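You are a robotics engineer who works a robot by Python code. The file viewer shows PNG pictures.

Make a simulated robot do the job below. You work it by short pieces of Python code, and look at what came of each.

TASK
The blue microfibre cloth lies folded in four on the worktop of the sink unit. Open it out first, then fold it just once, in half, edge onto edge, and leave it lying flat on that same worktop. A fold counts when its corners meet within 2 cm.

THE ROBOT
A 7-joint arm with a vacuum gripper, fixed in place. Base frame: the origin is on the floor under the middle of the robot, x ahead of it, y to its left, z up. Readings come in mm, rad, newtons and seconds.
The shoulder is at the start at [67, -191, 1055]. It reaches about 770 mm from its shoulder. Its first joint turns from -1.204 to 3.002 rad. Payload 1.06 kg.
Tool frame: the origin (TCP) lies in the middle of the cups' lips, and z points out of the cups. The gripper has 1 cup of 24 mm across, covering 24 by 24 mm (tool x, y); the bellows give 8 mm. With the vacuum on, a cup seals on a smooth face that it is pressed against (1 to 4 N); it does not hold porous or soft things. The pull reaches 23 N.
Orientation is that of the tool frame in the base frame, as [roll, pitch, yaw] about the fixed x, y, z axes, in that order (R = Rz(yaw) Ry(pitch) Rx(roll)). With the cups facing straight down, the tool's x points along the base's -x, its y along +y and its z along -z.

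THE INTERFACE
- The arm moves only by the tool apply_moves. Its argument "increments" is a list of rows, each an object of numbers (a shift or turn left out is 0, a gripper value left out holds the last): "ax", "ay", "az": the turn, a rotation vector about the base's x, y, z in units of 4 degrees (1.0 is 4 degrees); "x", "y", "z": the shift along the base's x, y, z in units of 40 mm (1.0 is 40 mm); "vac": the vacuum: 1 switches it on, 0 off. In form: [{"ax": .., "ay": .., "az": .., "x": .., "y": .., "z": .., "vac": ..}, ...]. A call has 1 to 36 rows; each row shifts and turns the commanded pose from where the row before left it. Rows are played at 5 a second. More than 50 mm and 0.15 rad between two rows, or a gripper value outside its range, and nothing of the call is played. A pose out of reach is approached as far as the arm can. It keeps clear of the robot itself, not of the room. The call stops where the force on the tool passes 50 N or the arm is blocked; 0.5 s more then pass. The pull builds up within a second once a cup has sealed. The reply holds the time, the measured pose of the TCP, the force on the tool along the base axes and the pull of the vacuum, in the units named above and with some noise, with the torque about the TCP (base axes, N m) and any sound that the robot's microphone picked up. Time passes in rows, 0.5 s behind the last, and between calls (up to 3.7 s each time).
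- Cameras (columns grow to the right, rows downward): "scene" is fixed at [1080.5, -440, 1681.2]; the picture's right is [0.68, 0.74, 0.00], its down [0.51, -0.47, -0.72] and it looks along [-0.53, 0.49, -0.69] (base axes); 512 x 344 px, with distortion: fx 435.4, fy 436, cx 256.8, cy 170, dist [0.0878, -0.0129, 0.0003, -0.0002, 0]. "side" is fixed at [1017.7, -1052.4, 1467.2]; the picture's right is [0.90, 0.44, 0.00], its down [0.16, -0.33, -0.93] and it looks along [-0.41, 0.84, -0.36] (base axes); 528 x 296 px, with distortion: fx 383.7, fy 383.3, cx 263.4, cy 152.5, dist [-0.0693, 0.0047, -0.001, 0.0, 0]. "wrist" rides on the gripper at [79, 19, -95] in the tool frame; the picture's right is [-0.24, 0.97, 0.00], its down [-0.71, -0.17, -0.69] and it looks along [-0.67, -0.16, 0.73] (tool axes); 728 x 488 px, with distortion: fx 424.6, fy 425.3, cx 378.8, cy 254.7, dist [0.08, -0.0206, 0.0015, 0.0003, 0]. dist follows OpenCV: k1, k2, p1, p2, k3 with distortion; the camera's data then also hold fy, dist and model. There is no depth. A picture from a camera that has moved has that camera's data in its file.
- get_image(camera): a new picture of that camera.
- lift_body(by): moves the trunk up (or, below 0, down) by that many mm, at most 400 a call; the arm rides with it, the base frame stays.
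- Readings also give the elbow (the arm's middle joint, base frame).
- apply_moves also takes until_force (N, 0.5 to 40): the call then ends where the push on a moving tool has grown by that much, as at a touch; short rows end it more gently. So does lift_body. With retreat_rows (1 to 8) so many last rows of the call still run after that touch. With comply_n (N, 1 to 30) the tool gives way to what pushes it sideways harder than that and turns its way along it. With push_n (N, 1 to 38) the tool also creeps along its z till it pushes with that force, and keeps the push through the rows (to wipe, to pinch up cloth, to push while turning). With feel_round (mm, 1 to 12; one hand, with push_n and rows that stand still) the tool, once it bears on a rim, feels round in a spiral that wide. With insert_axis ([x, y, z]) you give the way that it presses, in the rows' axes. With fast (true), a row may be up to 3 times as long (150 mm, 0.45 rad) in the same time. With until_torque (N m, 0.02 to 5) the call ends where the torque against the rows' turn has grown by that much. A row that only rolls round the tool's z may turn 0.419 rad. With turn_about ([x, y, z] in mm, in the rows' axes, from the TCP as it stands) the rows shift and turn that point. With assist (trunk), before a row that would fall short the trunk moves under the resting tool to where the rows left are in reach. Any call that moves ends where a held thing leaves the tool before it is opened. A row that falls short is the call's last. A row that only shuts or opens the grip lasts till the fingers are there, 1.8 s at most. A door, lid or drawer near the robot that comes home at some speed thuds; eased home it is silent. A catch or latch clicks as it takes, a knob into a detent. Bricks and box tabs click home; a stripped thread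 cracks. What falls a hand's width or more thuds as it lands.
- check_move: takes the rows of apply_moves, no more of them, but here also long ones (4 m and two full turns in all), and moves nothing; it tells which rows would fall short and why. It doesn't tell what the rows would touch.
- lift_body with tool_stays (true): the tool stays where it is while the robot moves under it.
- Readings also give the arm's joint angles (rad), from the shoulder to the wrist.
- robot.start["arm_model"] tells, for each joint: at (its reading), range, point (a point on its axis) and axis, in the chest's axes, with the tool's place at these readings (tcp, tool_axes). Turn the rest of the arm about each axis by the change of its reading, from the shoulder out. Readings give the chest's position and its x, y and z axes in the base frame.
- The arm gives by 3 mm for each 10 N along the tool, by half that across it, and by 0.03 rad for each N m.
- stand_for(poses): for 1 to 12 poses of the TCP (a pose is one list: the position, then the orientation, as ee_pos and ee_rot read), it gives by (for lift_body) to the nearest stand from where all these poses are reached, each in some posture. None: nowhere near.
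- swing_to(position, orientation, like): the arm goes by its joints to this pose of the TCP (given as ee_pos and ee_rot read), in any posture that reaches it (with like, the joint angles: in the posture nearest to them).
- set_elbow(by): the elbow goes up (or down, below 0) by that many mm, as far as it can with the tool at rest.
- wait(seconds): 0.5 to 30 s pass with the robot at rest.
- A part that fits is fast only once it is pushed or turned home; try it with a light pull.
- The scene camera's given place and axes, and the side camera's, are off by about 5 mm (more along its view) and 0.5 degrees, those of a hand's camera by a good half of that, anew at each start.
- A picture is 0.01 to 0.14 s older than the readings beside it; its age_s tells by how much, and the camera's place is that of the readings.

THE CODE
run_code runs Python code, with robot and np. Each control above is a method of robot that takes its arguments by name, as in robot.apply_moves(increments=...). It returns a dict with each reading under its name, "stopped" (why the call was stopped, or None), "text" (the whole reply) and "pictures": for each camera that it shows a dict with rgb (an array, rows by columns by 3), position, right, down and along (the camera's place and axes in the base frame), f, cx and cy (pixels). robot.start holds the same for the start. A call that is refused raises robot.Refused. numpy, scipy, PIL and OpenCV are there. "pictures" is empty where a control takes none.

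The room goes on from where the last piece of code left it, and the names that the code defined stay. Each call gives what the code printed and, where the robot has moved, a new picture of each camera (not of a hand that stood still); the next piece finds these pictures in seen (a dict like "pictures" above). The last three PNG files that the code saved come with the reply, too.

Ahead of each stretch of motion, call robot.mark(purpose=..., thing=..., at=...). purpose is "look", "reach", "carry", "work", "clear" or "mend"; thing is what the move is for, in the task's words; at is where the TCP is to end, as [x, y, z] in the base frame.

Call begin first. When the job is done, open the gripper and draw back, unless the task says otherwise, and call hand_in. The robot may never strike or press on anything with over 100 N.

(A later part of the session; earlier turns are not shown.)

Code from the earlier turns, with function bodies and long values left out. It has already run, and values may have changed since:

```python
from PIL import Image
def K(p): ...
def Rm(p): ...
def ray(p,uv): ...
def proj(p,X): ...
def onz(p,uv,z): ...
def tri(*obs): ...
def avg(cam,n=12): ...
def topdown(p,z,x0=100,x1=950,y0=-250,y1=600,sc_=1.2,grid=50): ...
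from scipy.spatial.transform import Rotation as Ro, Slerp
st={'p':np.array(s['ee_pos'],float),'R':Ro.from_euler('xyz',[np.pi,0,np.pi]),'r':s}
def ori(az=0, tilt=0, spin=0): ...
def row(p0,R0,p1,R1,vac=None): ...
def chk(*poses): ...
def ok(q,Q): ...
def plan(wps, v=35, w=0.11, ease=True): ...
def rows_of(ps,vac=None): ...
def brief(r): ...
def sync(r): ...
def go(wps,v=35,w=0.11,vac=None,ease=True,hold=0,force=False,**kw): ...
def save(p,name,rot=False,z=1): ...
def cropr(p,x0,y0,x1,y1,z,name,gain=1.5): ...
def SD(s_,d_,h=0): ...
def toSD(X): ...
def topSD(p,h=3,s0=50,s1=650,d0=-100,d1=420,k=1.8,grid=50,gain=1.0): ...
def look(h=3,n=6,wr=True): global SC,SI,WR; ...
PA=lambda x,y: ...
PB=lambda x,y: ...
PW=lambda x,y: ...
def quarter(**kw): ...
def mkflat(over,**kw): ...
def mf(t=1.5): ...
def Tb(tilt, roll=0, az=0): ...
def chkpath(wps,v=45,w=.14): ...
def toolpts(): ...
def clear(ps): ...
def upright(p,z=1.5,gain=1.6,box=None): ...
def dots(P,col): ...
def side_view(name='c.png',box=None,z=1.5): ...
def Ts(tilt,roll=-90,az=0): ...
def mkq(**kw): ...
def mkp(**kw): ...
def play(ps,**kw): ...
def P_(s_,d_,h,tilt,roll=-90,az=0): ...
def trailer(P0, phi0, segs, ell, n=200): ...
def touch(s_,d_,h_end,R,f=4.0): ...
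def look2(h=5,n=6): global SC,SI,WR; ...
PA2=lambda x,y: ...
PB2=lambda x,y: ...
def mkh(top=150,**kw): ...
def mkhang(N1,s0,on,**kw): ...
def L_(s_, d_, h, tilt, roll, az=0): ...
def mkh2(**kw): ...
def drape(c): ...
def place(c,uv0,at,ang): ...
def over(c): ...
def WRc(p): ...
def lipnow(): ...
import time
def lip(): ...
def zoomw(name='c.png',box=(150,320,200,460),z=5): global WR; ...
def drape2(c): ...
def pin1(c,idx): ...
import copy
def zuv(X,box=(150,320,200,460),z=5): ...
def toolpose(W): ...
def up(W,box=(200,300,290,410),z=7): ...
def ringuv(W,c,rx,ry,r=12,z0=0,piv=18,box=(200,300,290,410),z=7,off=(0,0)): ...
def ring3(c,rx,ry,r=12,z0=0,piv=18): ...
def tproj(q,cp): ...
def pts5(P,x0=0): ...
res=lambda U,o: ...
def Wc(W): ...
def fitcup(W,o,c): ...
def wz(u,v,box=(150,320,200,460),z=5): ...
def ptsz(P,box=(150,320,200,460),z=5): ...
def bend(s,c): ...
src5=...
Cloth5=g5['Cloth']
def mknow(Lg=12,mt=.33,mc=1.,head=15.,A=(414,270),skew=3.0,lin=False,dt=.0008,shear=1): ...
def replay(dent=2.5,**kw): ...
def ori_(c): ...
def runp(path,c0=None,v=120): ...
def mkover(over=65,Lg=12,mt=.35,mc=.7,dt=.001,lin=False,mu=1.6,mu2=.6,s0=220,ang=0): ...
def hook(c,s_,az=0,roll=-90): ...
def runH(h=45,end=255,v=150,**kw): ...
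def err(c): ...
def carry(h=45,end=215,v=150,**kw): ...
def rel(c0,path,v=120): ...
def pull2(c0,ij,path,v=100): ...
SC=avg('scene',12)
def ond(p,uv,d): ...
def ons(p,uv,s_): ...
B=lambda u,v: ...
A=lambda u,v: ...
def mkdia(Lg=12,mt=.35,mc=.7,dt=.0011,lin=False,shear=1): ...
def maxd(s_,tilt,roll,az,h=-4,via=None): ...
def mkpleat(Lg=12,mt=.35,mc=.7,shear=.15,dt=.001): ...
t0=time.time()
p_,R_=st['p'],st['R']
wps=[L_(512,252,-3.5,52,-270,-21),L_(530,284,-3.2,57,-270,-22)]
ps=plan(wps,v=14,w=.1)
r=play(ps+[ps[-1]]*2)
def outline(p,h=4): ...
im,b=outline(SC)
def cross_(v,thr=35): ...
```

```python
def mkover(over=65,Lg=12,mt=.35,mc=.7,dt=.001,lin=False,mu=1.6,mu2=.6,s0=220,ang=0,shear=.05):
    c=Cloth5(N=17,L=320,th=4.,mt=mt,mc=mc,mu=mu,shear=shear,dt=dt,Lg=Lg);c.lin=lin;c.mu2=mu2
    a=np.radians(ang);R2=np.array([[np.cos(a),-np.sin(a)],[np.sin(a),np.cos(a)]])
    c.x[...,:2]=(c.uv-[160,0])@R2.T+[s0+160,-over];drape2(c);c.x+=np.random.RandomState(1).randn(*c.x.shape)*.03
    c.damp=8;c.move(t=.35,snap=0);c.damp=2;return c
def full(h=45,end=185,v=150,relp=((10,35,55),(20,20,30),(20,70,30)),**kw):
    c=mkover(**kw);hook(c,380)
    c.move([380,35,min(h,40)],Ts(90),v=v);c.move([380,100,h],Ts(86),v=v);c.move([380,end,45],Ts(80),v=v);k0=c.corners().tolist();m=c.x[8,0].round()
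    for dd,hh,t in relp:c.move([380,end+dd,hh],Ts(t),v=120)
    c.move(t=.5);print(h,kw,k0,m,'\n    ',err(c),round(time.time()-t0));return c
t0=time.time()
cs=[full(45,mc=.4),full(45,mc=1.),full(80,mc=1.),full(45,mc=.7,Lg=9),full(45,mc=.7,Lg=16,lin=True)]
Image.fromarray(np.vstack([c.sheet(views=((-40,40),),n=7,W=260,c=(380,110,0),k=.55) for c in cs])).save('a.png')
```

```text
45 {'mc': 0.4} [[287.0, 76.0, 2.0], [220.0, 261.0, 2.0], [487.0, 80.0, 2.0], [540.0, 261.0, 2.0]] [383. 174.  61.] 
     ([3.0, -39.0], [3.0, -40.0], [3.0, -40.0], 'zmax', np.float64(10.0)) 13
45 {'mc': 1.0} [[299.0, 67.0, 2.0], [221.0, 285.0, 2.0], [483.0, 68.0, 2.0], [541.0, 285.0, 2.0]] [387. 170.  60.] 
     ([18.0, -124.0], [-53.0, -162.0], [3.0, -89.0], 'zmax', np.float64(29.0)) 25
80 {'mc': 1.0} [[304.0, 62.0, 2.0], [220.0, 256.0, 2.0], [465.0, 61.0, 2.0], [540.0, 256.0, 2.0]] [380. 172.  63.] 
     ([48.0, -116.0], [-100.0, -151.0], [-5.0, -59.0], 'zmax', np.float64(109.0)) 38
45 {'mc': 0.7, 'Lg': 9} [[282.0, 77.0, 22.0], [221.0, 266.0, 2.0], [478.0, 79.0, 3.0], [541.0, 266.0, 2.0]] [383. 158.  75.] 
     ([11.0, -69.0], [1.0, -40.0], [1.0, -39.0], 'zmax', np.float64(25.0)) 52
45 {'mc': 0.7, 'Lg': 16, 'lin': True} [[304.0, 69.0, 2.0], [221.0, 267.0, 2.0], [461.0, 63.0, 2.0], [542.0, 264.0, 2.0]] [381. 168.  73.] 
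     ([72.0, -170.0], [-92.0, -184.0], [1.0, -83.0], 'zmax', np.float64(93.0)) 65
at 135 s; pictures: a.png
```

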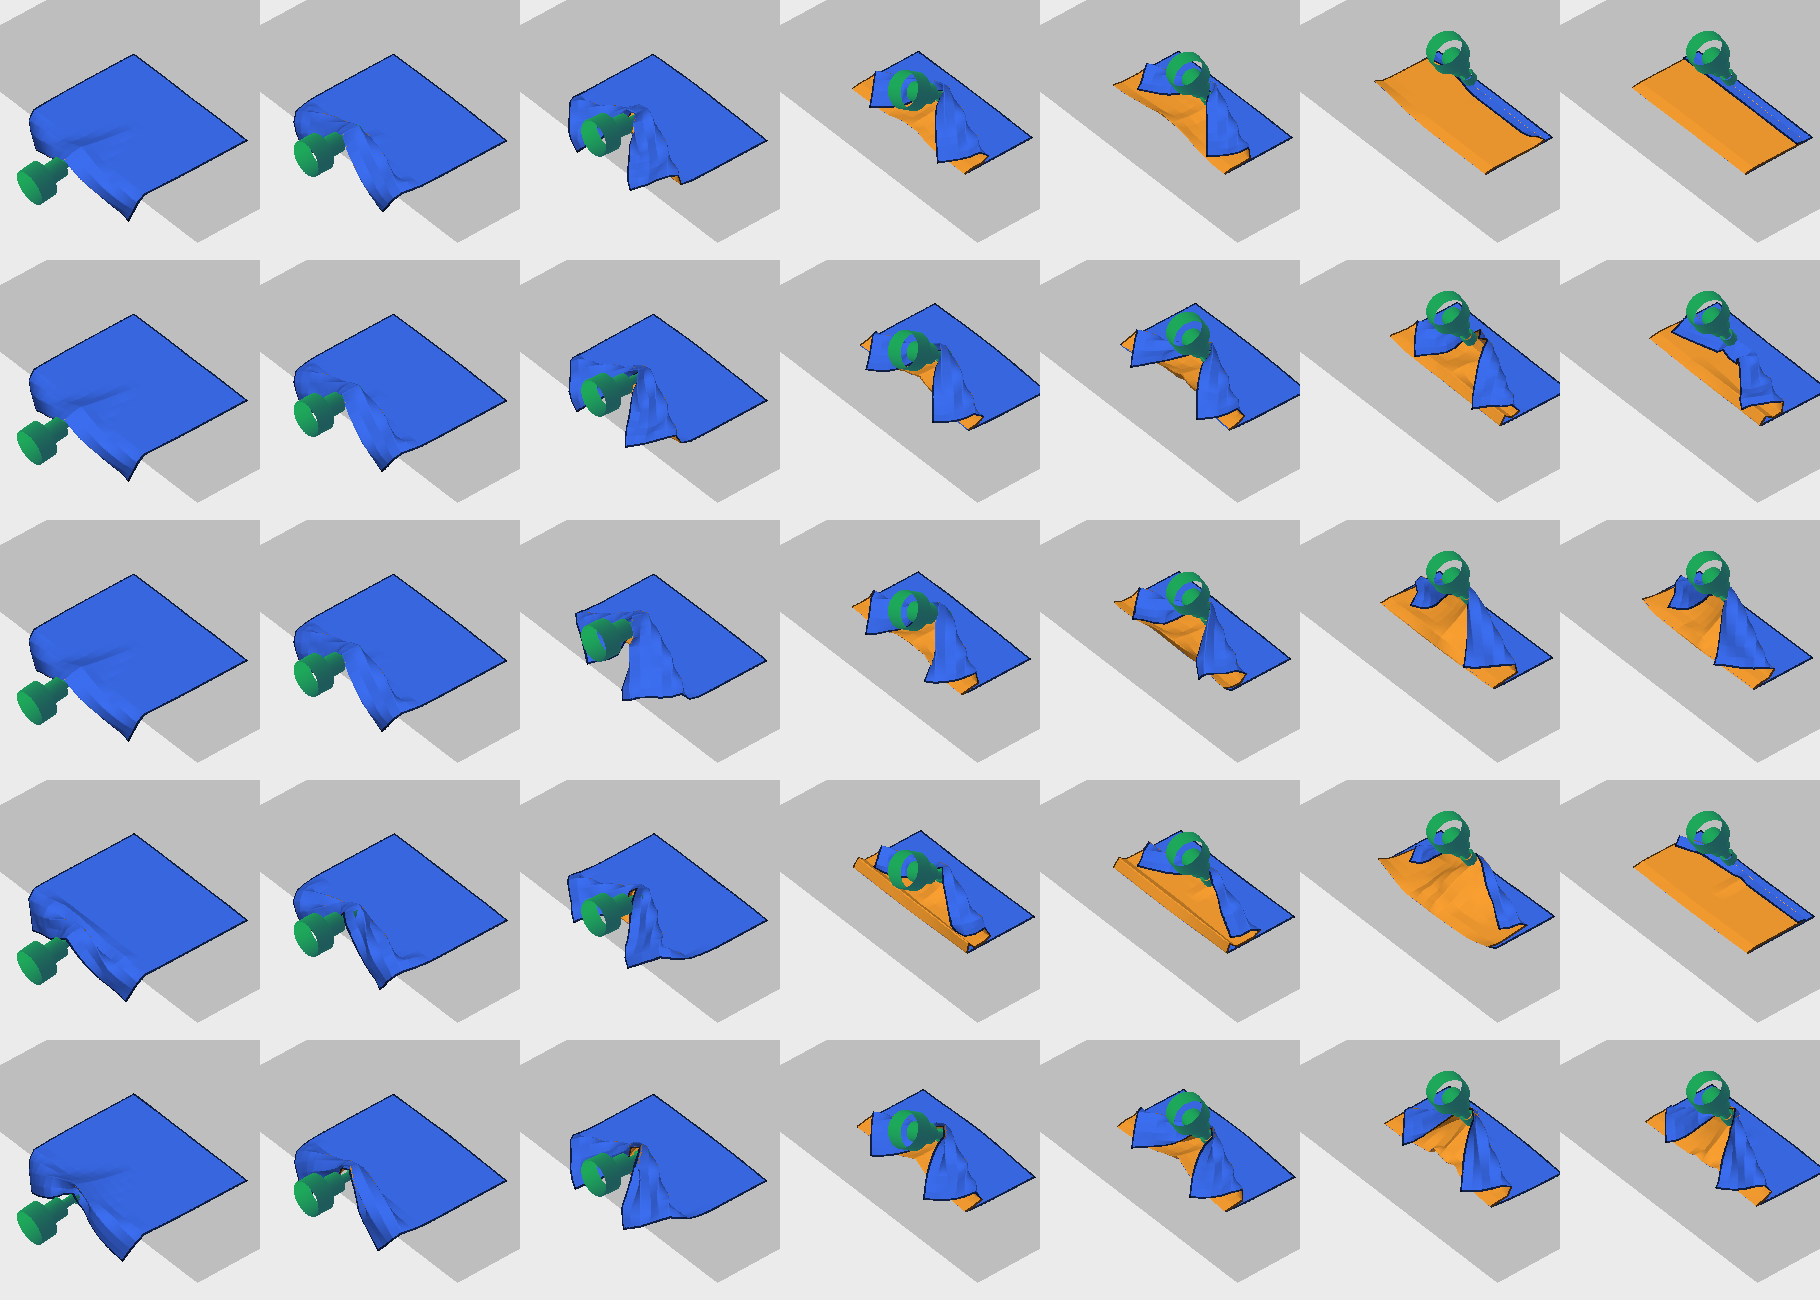

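```python
import multiprocessing as mp, pickle
def trial(a):
    a=dict(a);path=a.pop('path');v=a.pop('v',150);c=mkover(**a);hook(c,380);c.frames=[];c.snap()
    for q in path:
        if len(q)==1:c.move(t=q[0])
        else:c.move([380+(q[4] if len(q)>4 else 0),q[0],q[1]],Ts(q[2]),v=q[3] if len(q)>3 else v)
    c.move(t=.6);return [(x,p,R.as_quat()) for x,p,R in c.frames]
def _w(fn,args,conn): conn.send([fn(a) for a in args]);conn.close()
def pmap(fn,args):
    ctx=mp.get_context('fork');out=[None]*len(args);P=[]
    for k in range(2):
        r_,w_=ctx.Pipe(False);p=ctx.Process(target=_w,args=(fn,args[k::2],w_));p.start();P.append((p,r_))
    for k,(p,r_) in enumerate(P): out[k::2]=r_.recv();p.join()
    return out
cV=mkover()
def fr(f): return (f[0],f[1],Ro.from_quat(f[2]))
def errx(x):
    return [(x[i,0]-x[i,-1])[:2].round().astype(int).tolist() for i in (0,8,16)],int(x[...,2].max())
def show(res,idx,view=(-40,40),W=260,k=.55,name='a.png',c=(380,130,0)):
    Image.fromarray(np.vstack([np.hstack([cV.draw(fr(r[i]),view,W=W,c=c,k=k) for i in idx]) for r in res])).save(name)
def batch(args):
    t0=time.time();res=pmap(trial,args)
    for a,r in zip(args,res):print({k:v for k,v in a.items() if k!='path'},errx(r[-1][0]))
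    print('t',round(time.time()-t0));return res
PA_=lambda e,h=42:[(35,38,88),(100,h,82),(e,h,76),(e+12,32,55),(e+22,20,32),(e+22,70,32)]
args=[dict(path=PA_(205),over=o,mc=mc,Lg=Lg) for o in (55,75) for mc,Lg in ((.35,10),(.35,14),(.55,10),(.55,14))]
res=batch(args);show(res,[1,2,3,4,5,6,7],W=240,k=.5)
```

```text
{'over': 55, 'mc': 0.35, 'Lg': 10} ([[69, -135], [2, -62], [-36, -110]], 89)
{'over': 55, 'mc': 0.35, 'Lg': 14} ([[-4, -68], [-4, -59], [-5, -53]], 21)
{'over': 55, 'mc': 0.55, 'Lg': 10} ([[60, -138], [0, -61], [-66, -137]], 88)
{'over': 55, 'mc': 0.55, 'Lg': 14} ([[-3, -70], [-3, -63], [-3, -58]], 21)
{'over': 75, 'mc': 0.35, 'Lg': 10} ([[2, 0], [2, 0], [2, 0]], 9)
{'over': 75, 'mc': 0.35, 'Lg': 14} ([[1, 39], [1, 40], [1, 39]], 6)
{'over': 75, 'mc': 0.55, 'Lg': 10} ([[11, -31], [4, 0], [0, -1]], 27)
{'over': 75, 'mc': 0.55, 'Lg': 14} ([[6, -53], [5, -65], [3, -81]], 21)
t 66
at 135 s; pictures: a.png
```

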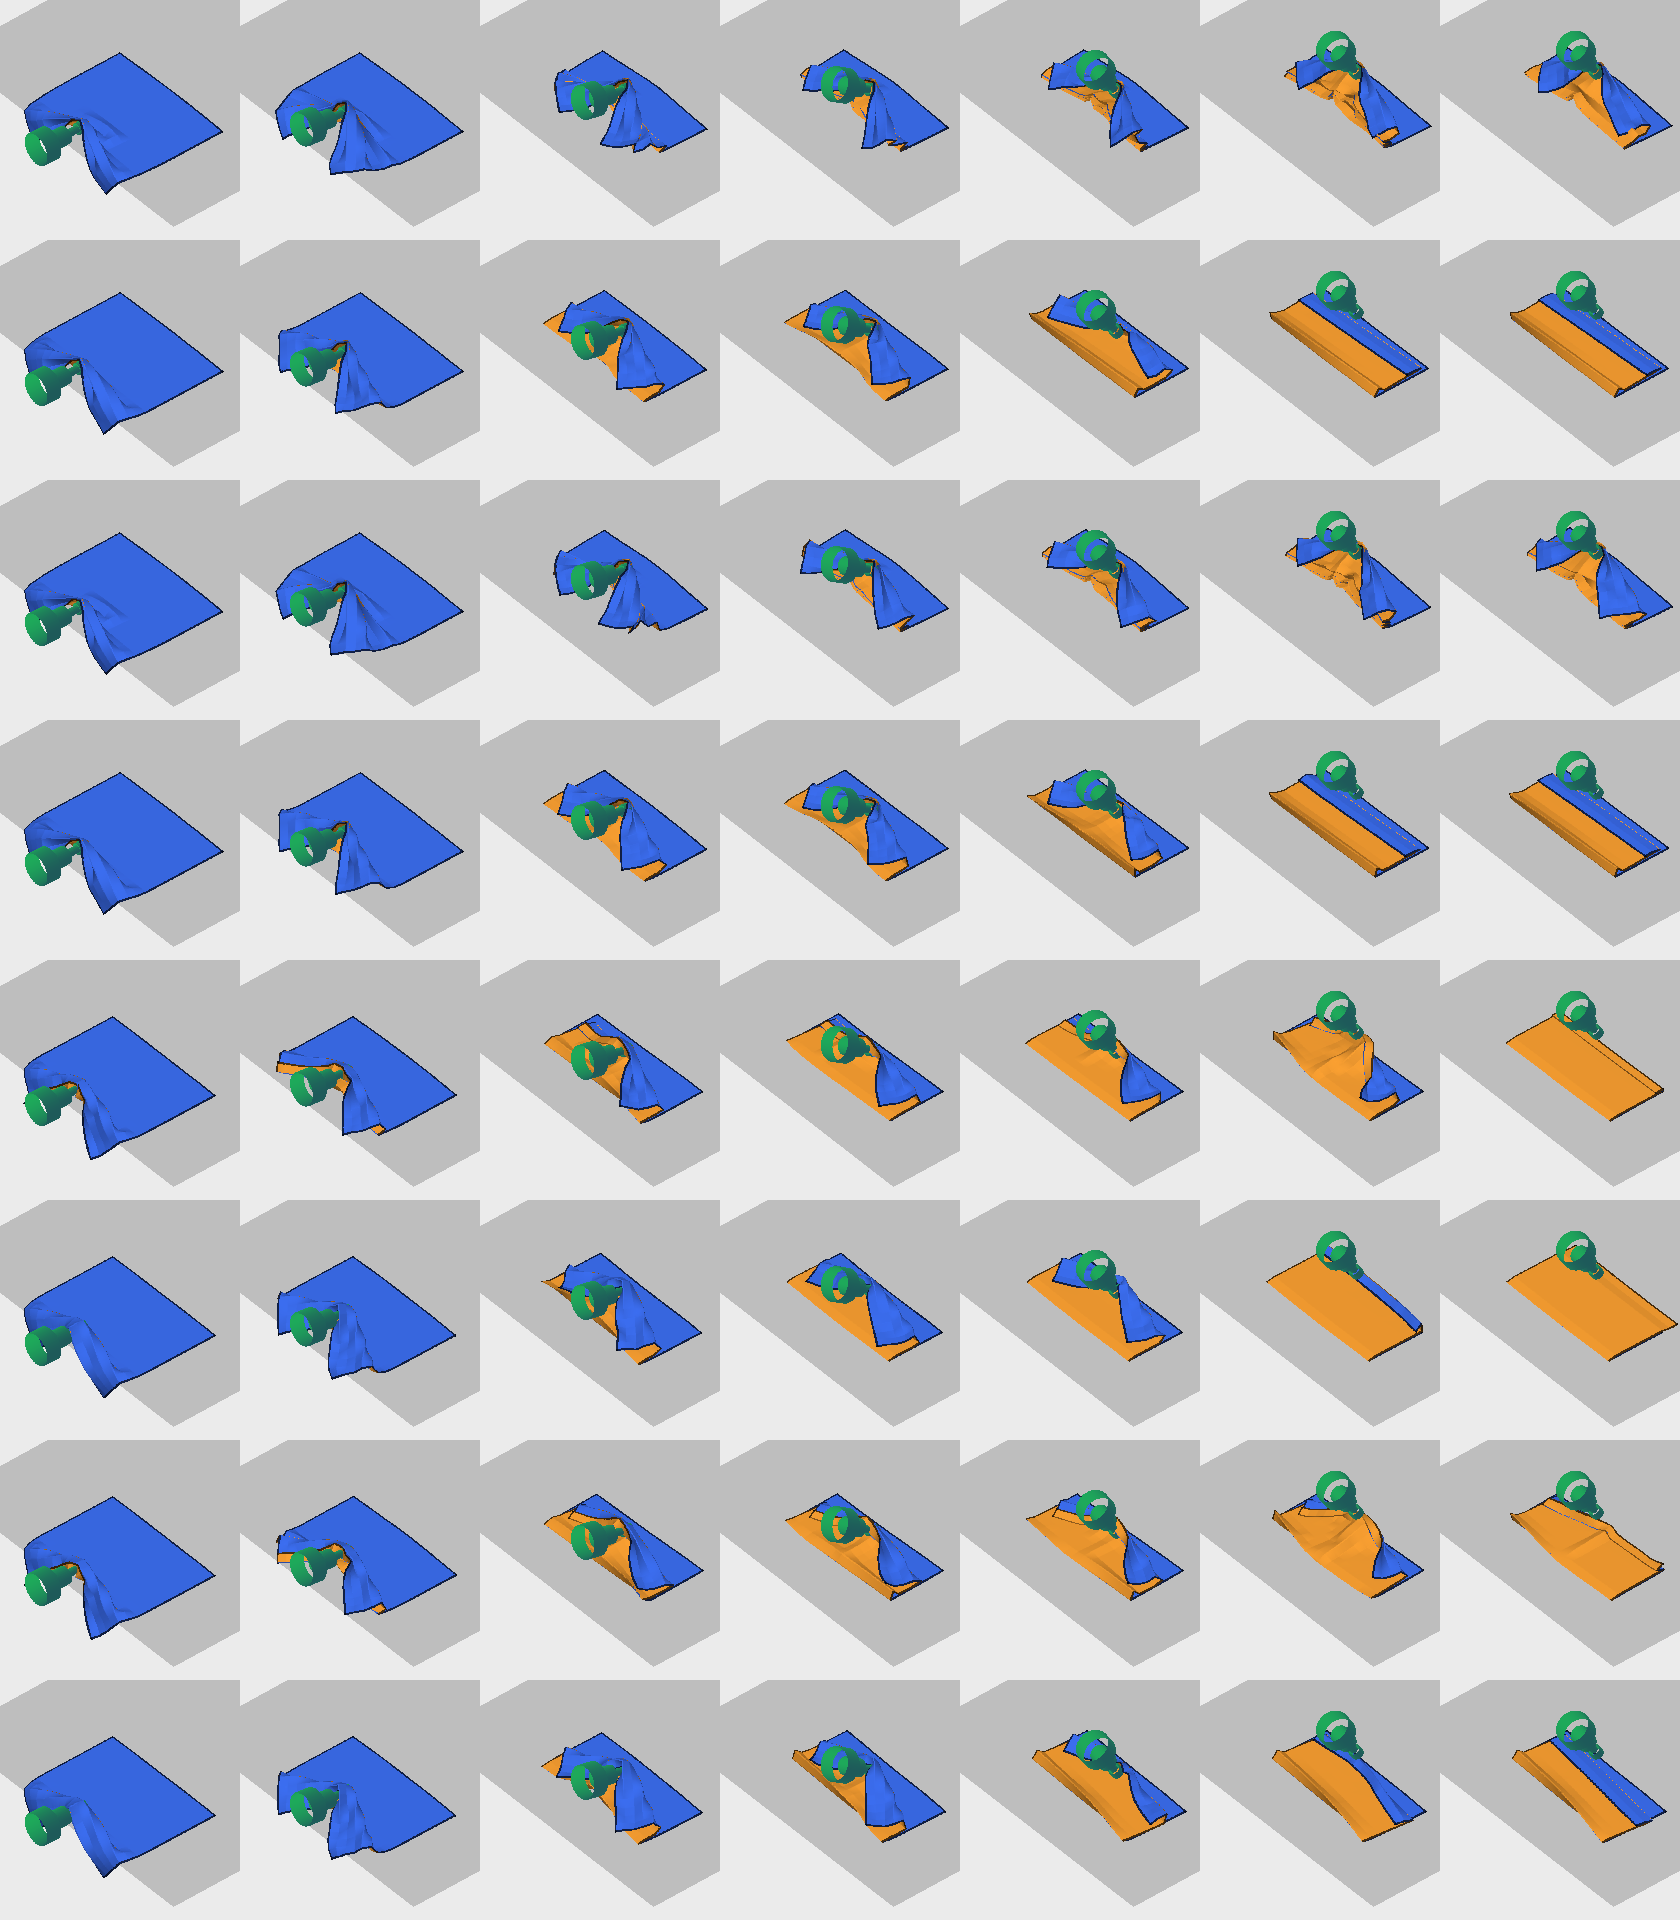

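```python
def hook2(c,s_=380,roll=-90,tilt=95):
    X=c.x.reshape(-1,3);k=np.abs(X[:,0]-s_)<22;hb=X[k,2].min();db=X[k][X[k,2].argmin(),1]
    d0=db+30
    c.put([s_,d0,hb-17],Ts(tilt,roll));c.move([s_,d0,hb-8],v=80,snap=0);c.move([s_,d0-28,hb+20],v=80,snap=0);c.move([s_,d0-30,5],v=120);return hb
def foldy(x):
    # material place of the main fold in each column: last row that lies flat on the worktop, refined by the rearmost point
    out=[]
    for i in range(17):
        P=x[i];j=16
        while j>0 and P[j-1,1]<P[j,1]:j-=1
        if j==0 or j==16: out.append(np.nan);continue
        a,b=P[j-1,1]-P[j,1],P[j+1,1]-P[j,1];out.append(20*(j+(a-b)/(2*max(a,b)+1e-9)))
    return np.array(out)
def dump(c):
    d=dict(c.__dict__);d['frames']=[(x,p,R.as_quat()) for x,p,R in c.frames];d['R']=c.R.as_quat();return d
def load(d):
    c=Cloth5.__new__(Cloth5);c.__dict__.update(copy.deepcopy(d));c.R=Ro.from_quat(d['R']);c.frames=[];return c
def runpath(c,path,v=150):
    for q in path:
        if len(q)==1:c.move(t=q[0])
        else:c.move([380+(q[4] if len(q)>4 else 0),q[0],q[1]],Ts(q[2]),v=q[3] if len(q)>3 else v)
def tcarry(a):
    a=dict(a);path=a.pop('path');c=mkover(**a);hook2(c);runpath(c,path);return dump(c)
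def rep(x):
    f=foldy(x);return 'fold',f[[0,4,8,12,16]].round().tolist(),np.nanmean(f).round(1),'far',x[[0,8,16],-1,1].round().tolist(),errx(x)
PS=[dict(mc=.35,Lg=10),dict(mc=.5,Lg=10),dict(mc=.35,Lg=14),dict(mc=.5,Lg=14),dict(mc=.45,Lg=12,lin=True),dict(mc=.45,Lg=12,shear=.08,mu=1.2,mu2=.35)]
t0=time.time();D=pmap(tcarry,[dict(p,over=70,path=[(25,32,90),(100,40,82),(150,40,78),(200,38,74),(.2,)]) for p in PS])
for p,d in zip(PS,D):print(p,rep(d['x']),'\n    ',d['x'][8,:6,1:].round().tolist())
print(time.time()-t0)
show([d['frames'] for d in D],[0,1,2,3,5],W=300,k=.62)
```

```text
{'mc': 0.35, 'Lg': 10} ('fold', [200.0, 200.0, 200.0, 200.0, 200.0], np.float64(199.8), 'far', [258.0, 258.0, 261.0], ([[39, -148], [-7, -82], [-70, -175]], 69)) 
     [[176.0, 65.0], [194.0, 57.0], [179.0, 70.0], [197.0, 61.0], [205.0, 43.0], [196.0, 25.0]]
{'mc': 0.5, 'Lg': 10} ('fold', [187.0, 193.0, 199.0, 200.0, 200.0], np.float64(196.4), 'far', [256.0, 257.0, 261.0], ([[84, -184], [1, -81], [-68, -176]], 73)) 
     [[176.0, 68.0], [193.0, 58.0], [181.0, 74.0], [197.0, 61.0], [204.0, 43.0], [197.0, 24.0]]
{'mc': 0.35, 'Lg': 14} ('fold', [180.0, 180.0, 180.0, 180.0, 180.0], np.float64(179.8), 'far', [269.0, 267.0, 269.0], ([[36, -153], [-6, -91], [-60, -176]], 69)) 
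     [[176.0, 65.0], [195.0, 58.0], [179.0, 69.0], [197.0, 61.0], [206.0, 43.0], [199.0, 24.0]]
{'mc': 0.5, 'Lg': 14} ('fold', [160.0, 166.0, 169.0, 172.0, 172.0], np.float64(168.2), 'far', [277.0, 276.0, 280.0], ([[53, -179], [-3, -96], [-52, -178]], 73)) 
     [[180.0, 70.0], [196.0, 58.0], [185.0, 73.0], [200.0, 60.0], [207.0, 41.0], [195.0, 25.0]]
{'mc': 0.45, 'Lg': 12, 'lin': True} ('fold', [160.0, 160.0, 160.0, 160.0, 160.0], np.float64(160.0), 'far', [280.0, 292.0, 288.0], ([[80, -204], [2, -111], [-61, -198]], 72)) 
     [[181.0, 69.0], [197.0, 57.0], [186.0, 73.0], [201.0, 60.0], [208.0, 41.0], [194.0, 26.0]]
{'mc': 0.45, 'Lg': 12, 'shear': 0.08, 'mu': 1.2, 'mu2': 0.35} ('fold', [160.0, 160.0, 160.0, 160.0, 160.0], np.float64(159.8), 'far', [293.0, 298.0, 301.0], ([[62, -203], [3, -120], [-57, -210]], 72)) 
     [[178.0, 69.0], [195.0, 58.0], [182.0, 73.0], [198.0, 61.0], [206.0, 42.0], [195.0, 25.0]]
28.157265424728394
at 135 s; pictures: a.png
```

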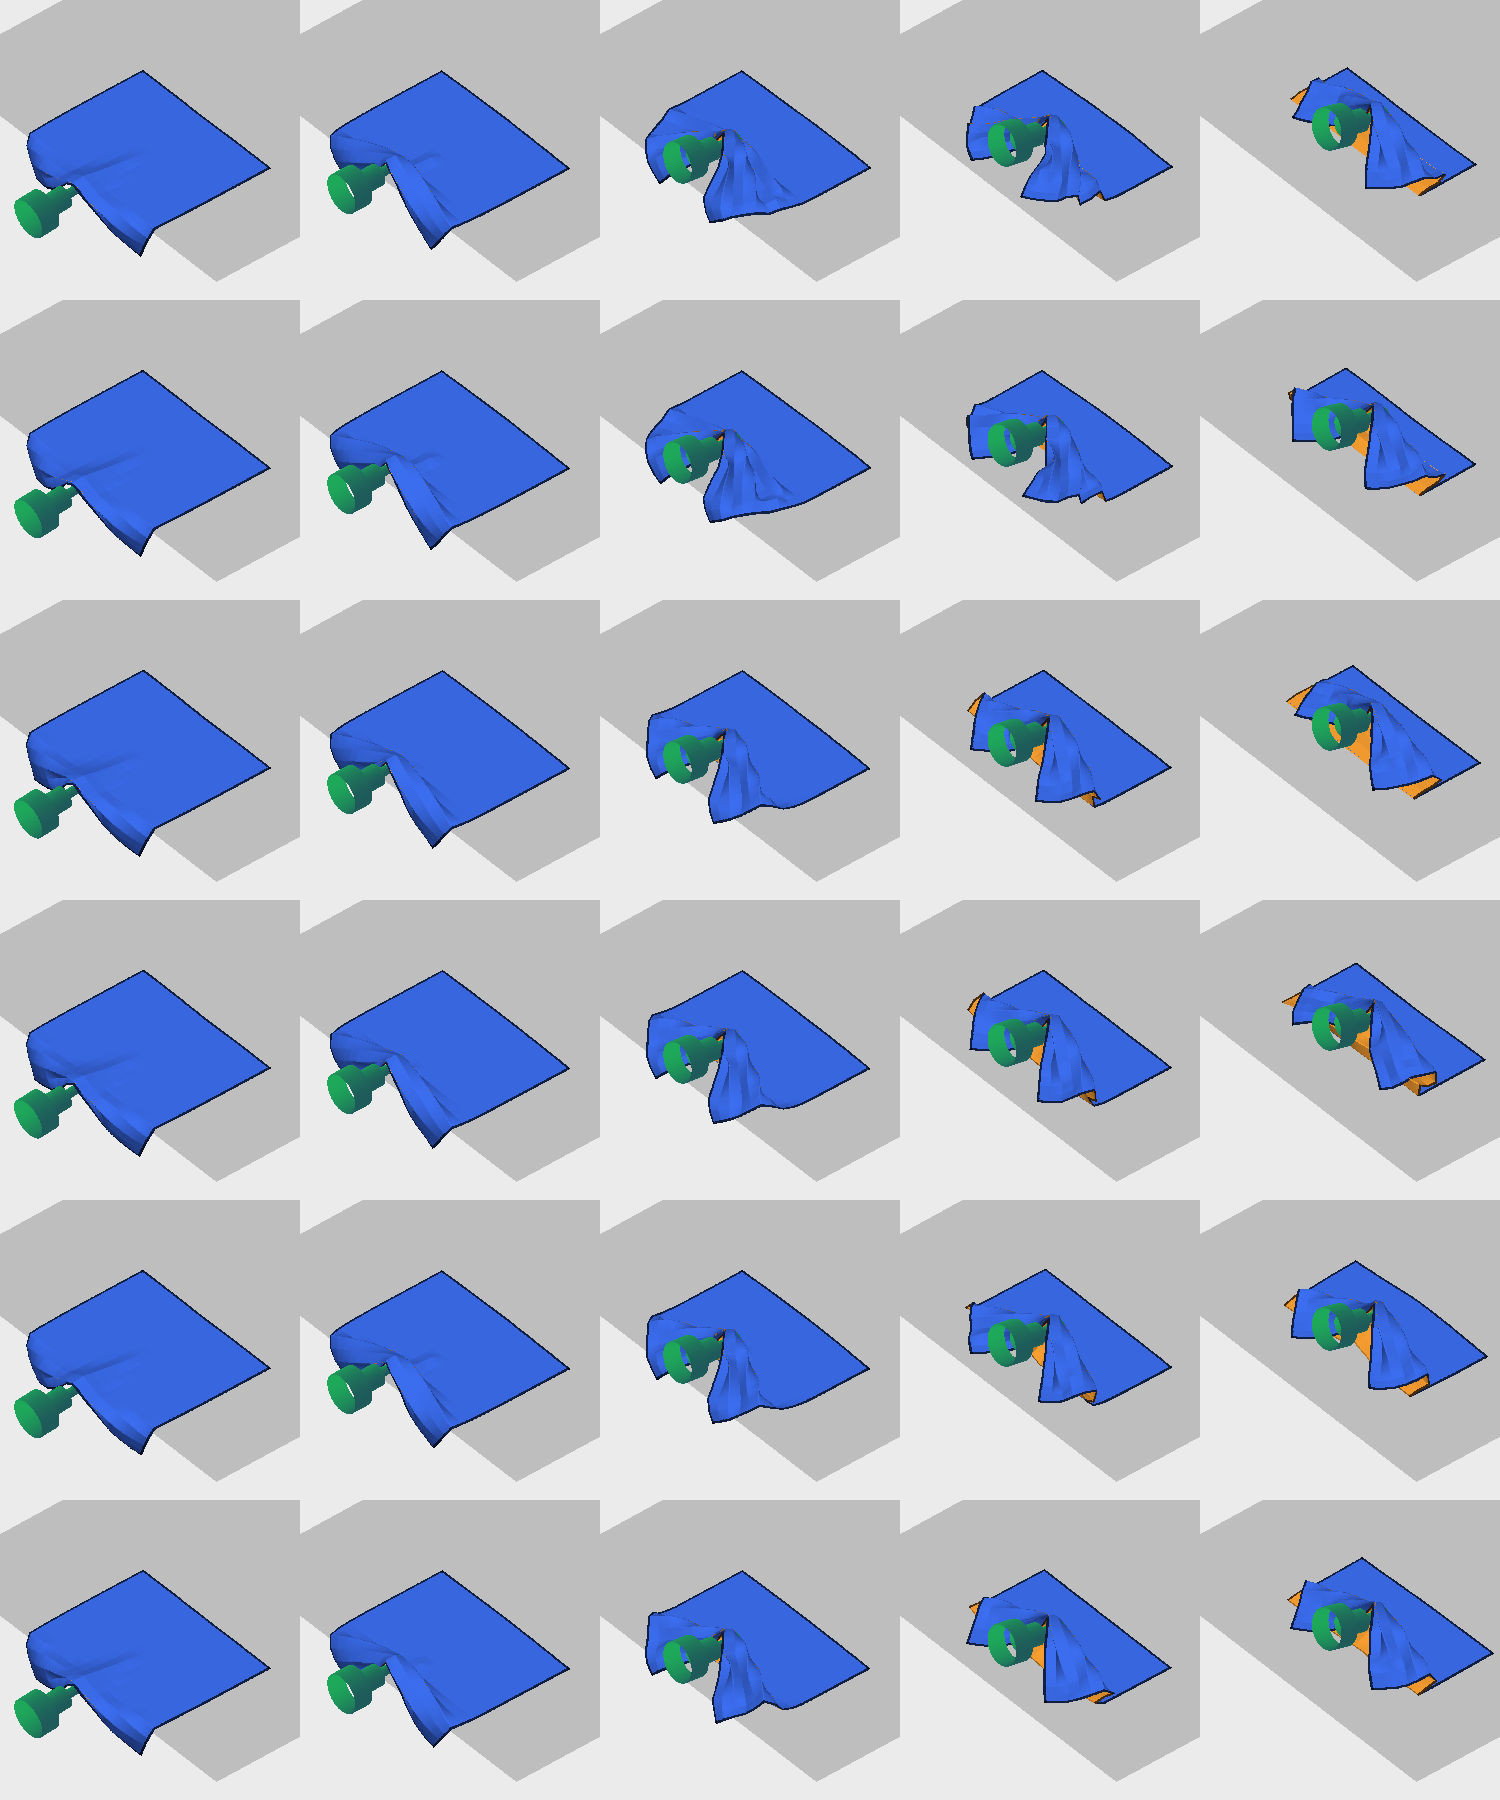

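```python
old=src5[src5.index("        c=s.bend(y[:-2]"):src5.index("        c=(y[:-1,:-1]+y[1:,1:]")]
new='''        for yy,aa in ((y,a),(y.transpose(1,0,2),a.transpose(1,0,2))):
            e=yy[1:]-yy[:-1];e=e/nrm(e)[...,None];u,w=e[:-1],e[1:];co=np.clip(dot(u,w),-.9995,.999999);t=np.arccos(co)
            g=(s.B*h*(t/np.sin(t) if not s.lin else 1+0*t))[...,None];co=co[...,None];Fa=-g*(w-co*u);Fc=g*(u-co*w)
            aa[:-2]+=Fa;aa[2:]+=Fc;aa[1:-1]-=Fa+Fc
'''
src6=src5.replace(old,new);g5={};exec(src6,g5);Cloth5=g5['Cloth'];cV=mkover()
PS=[dict(mc=.35,Lg=10),dict(mc=.5,Lg=10),dict(mc=.35,Lg=14),dict(mc=.5,Lg=14),dict(mc=.45,Lg=12),dict(mc=.45,Lg=12,shear=.08,mu=1.2,mu2=.35)]
t0=time.time();D=pmap(tcarry,[dict(p,over=70,path=[(25,32,90),(100,40,82),(150,40,78),(200,38,74),(.2,)]) for p in PS])
for p,d in zip(PS,D):print(p,rep(d['x']),'\n    ',d['x'][8,:6,1:].round().tolist())
print(time.time()-t0)
show([d['frames'] for d in D],[0,1,2,3,5],W=300,k=.62)
```

```text
{'mc': 0.35, 'Lg': 10} ('fold', [180.0, 180.0, 180.0, 180.0, 180.0], np.float64(179.8), 'far', [257.0, 260.0, 264.0], ([[44, -148], [0, -81], [-40, -152]], 68)) 
     [[179.0, 65.0], [197.0, 57.0], [181.0, 69.0], [200.0, 60.0], [208.0, 42.0], [196.0, 25.0]]
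{'mc': 0.5, 'Lg': 10} ('fold', [185.0, 193.0, 198.0, 200.0, 200.0], np.float64(195.6), 'far', [257.0, 259.0, 262.0], ([[80, -184], [0, -83], [-68, -175]], 73)) 
     [[176.0, 69.0], [193.0, 58.0], [180.0, 73.0], [196.0, 61.0], [204.0, 43.0], [198.0, 24.0]]
{'mc': 0.35, 'Lg': 14} ('fold', [180.0, 180.0, 180.0, 180.0, 180.0], np.float64(179.8), 'far', [261.0, 261.0, 263.0], ([[40, -151], [-4, -86], [-44, -153]], 66)) 
     [[176.0, 63.0], [195.0, 57.0], [178.0, 67.0], [197.0, 61.0], [206.0, 43.0], [196.0, 25.0]]
{'mc': 0.5, 'Lg': 14} ('fold', [180.0, 180.0, 180.0, 180.0, 180.0], np.float64(179.8), 'far', [270.0, 268.0, 269.0], ([[40, -156], [-5, -91], [-62, -176]], 69)) 
     [[177.0, 65.0], [195.0, 58.0], [180.0, 69.0], [198.0, 61.0], [204.0, 42.0], [200.0, 22.0]]
{'mc': 0.45, 'Lg': 12} ('fold', [180.0, 180.0, 180.0, 180.0, 180.0], np.float64(179.8), 'far', [266.0, 263.0, 263.0], ([[49, -160], [-1, -84], [-66, -176]], 72)) 
     [[179.0, 68.0], [196.0, 58.0], [182.0, 72.0], [199.0, 61.0], [206.0, 42.0], [197.0, 24.0]]
{'mc': 0.45, 'Lg': 12, 'shear': 0.08, 'mu': 1.2, 'mu2': 0.35} ('fold', [180.0, 180.0, 179.0, 177.0, 175.0], np.float64(178.3), 'far', [270.0, 271.0, 274.0], ([[55, -172], [4, -94], [-40, -170]], 71)) 
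     [[177.0, 66.0], [195.0, 58.0], [181.0, 72.0], [198.0, 61.0], [206.0, 43.0], [199.0, 24.0]]
27.3781316280365
at 135 s; pictures: a.png
```

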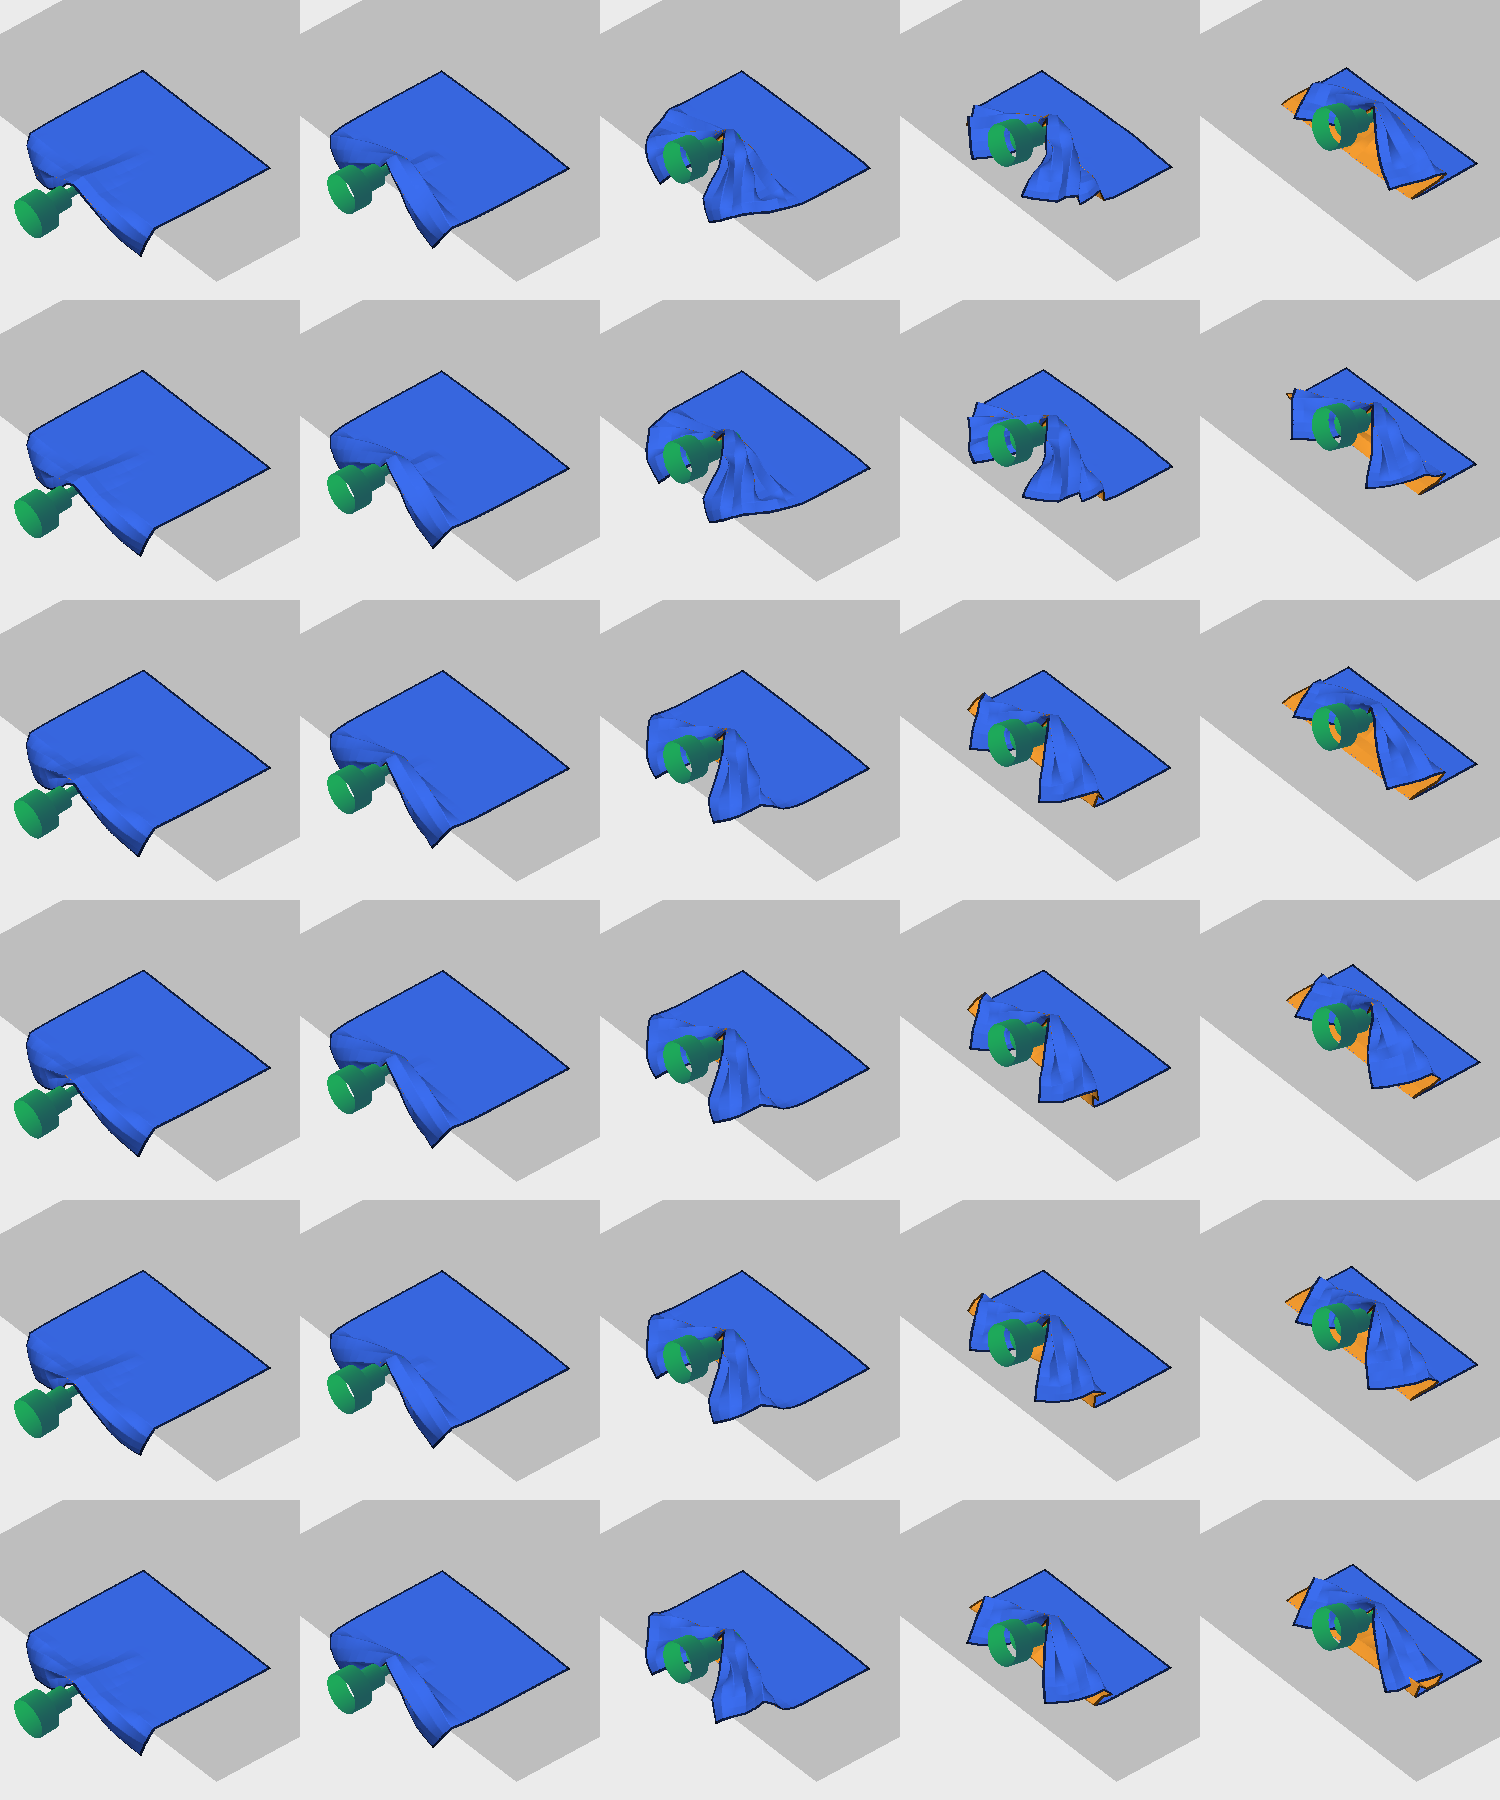

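```python
def hook2(c,s_=380,roll=-90,tilt=95,dep=30):
    X=c.x.reshape(-1,3);k=np.abs(X[:,0]-s_)<22;hb=X[k,2].min();db=X[k][X[k,2].argmin(),1]
    d0=min(db+dep,24);l=np.hypot(db,hb)-2;a0=np.arctan2(-db,-hb)
    c.put([s_,d0,hb-17],Ts(tilt,roll));c.move([s_,d0,hb-9],v=80,snap=0)
    for a in np.radians([30,50,70,90,110]):
        c.move([s_,-l*np.sin(a)+(d0-db),-l*np.cos(a)-9],v=110,snap=int(a>1.5 or a<.6))
    return hb
PS=[dict(mc=.45,Lg=12),dict(mc=.45,Lg=15),dict(mc=.45,Lg=18),dict(mc=.6,Lg=15),dict(mc=.35,Lg=15),dict(mc=.45,Lg=15,shear=.03,mu=1.2,mu2=.35)]
t0=time.time();D=pmap(tcarry,[dict(p,over=68,path=[(0,40,90),(50,44,86),(100,42,82),(150,40,78),(200,38,74),(.2,)]) for p in PS])
for p,d in zip(PS,D):print(p,rep(d['x']),'\n    ',d['x'][8,:6,1:].round().tolist())
print(time.time()-t0)
show([d['frames'] for d in D],[1,3,4,5,6,7,9],W=260,k=.55)
```

```text
{'mc': 0.45, 'Lg': 12} ('fold', [141.0, 138.0, 134.0, 128.0, 121.0], np.float64(132.4), 'far', [258.0, 256.0, 254.0], ([[17, -39], [16, -58], [14, -80]], 21)) 
     [[197.0, 6.0], [178.0, 6.0], [158.0, 6.0], [138.0, 6.0], [118.0, 6.0], [98.0, 6.0]]
{'mc': 0.45, 'Lg': 15} ('fold', [152.0, 151.0, 150.0, 149.0, 148.0], np.float64(150.0), 'far', [259.0, 257.0, 258.0], ([[5, -20], [5, -24], [-11, -82]], 29)) 
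     [[233.0, 8.0], [213.0, 6.0], [193.0, 6.0], [173.0, 6.0], [153.0, 6.0], [133.0, 6.0]]
{'mc': 0.45, 'Lg': 18} ('fold', [140.0, 138.0, 135.0, 131.0, 127.0], np.float64(134.2), 'far', [255.0, 254.0, 254.0], ([[12, -40], [12, -54], [11, -70]], 21)) 
     [[200.0, 6.0], [180.0, 6.0], [161.0, 6.0], [141.0, 6.0], [121.0, 6.0], [102.0, 11.0]]
{'mc': 0.6, 'Lg': 15} ('fold', [151.0, 149.0, 148.0, 147.0, 145.0], np.float64(148.1), 'far', [260.0, 258.0, 259.0], ([[11, -20], [5, -39], [-14, -103]], 35)) 
     [[219.0, 32.0], [208.0, 16.0], [191.0, 6.0], [171.0, 6.0], [151.0, 6.0], [131.0, 6.0]]
{'mc': 0.35, 'Lg': 15} ('fold', [155.0, 152.0, 149.0, 148.0, 146.0], np.float64(150.0), 'far', [259.0, 258.0, 258.0], ([[14, -13], [1, -55], [0, -61]], 51)) 
     [[203.0, 52.0], [207.0, 32.0], [190.0, 20.0], [171.0, 14.0], [152.0, 11.0], [132.0, 6.0]]
{'mc': 0.45, 'Lg': 15, 'shear': 0.03, 'mu': 1.2, 'mu2': 0.35} ('fold', [120.0, 120.0, 120.0, 120.0, 119.0], np.float64(119.7), 'far', [257.0, 255.0, 254.0], ([[2, -80], [2, -80], [2, -82]], 9)) 
     [[175.0, 6.0], [155.0, 6.0], [135.0, 6.0], [115.0, 6.0], [95.0, 6.0], [75.0, 6.0]]
31.905786514282227
Traceback (most recent call last):
  File "code102", line 12, in <module>
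    show([d['frames'] for d in D],[1,3,4,5,6,7,9],W=260,k=.55)
    ~~~~^^^^^^^^^^^^^^^^^^^^^^^^^^^^^^^^^^^^^^^^^^^^^^^^^^^^^^
  File "code99", line 20, in show
    Image.fromarray(np.vstack([np.hstack([cV.draw(fr(r[i]),view,W=W,c=c,k=k) for i in idx]) for r in res])).save(name)
                                                     ~^^^
IndexError: list index out of range
at 135 s; pictures: none, as the robot has not moved
```

```python
print(len(D[0]['frames']));show([d['frames'] for d in D],[1,2,3,4,5,6,7],W=260,k=.55)
for f in D[1]['frames']:print(f[1][1:].round(),f[0][8,:7,1:].round().tolist())
```

```text
9
[ -8. -71.] [[-30.0, -64.0], [-15.0, -51.0], [-7.0, -33.0], [-2.0, -13.0], [12.0, 2.0], [32.0, 2.0], [52.0, 2.0]]
[-44.  -9.] [[-66.0, 1.0], [-47.0, 6.0], [-27.0, 2.0], [-7.0, 1.0], [13.0, 6.0], [32.0, 2.0], [52.0, 2.0]]
[-40.  15.] [[-62.0, 27.0], [-42.0, 29.0], [-24.0, 19.0], [-7.0, 9.0], [13.0, 6.0], [32.0, 2.0], [52.0, 2.0]]
[ 0. 40.] [[-18.0, 61.0], [0.0, 54.0], [9.0, 35.0], [-0.0, 17.0], [12.0, 2.0], [32.0, 2.0], [52.0, 2.0]]
[50. 44.] [[41.0, 71.0], [54.0, 56.0], [54.0, 36.0], [39.0, 22.0], [19.0, 17.0], [32.0, 2.0], [52.0, 2.0]]
[100.  42.] [[101.0, 70.0], [107.0, 51.0], [101.0, 33.0], [82.0, 24.0], [63.0, 20.0], [43.0, 19.0], [53.0, 2.0]]
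[150.  40.] [[151.0, 60.0], [157.0, 41.0], [144.0, 26.0], [124.0, 22.0], [104.0, 21.0], [84.0, 20.0], [64.0, 19.0]]
[200.  38.] [[203.0, 54.0], [206.0, 34.0], [192.0, 19.0], [172.0, 19.0], [152.0, 19.0], [131.0, 20.0], [111.0, 22.0]]
[200.  38.] [[233.0, 8.0], [213.0, 6.0], [193.0, 6.0], [173.0, 6.0], [153.0, 6.0], [133.0, 6.0], [115.0, 13.0]]
at 135 s; pictures: a.png
```

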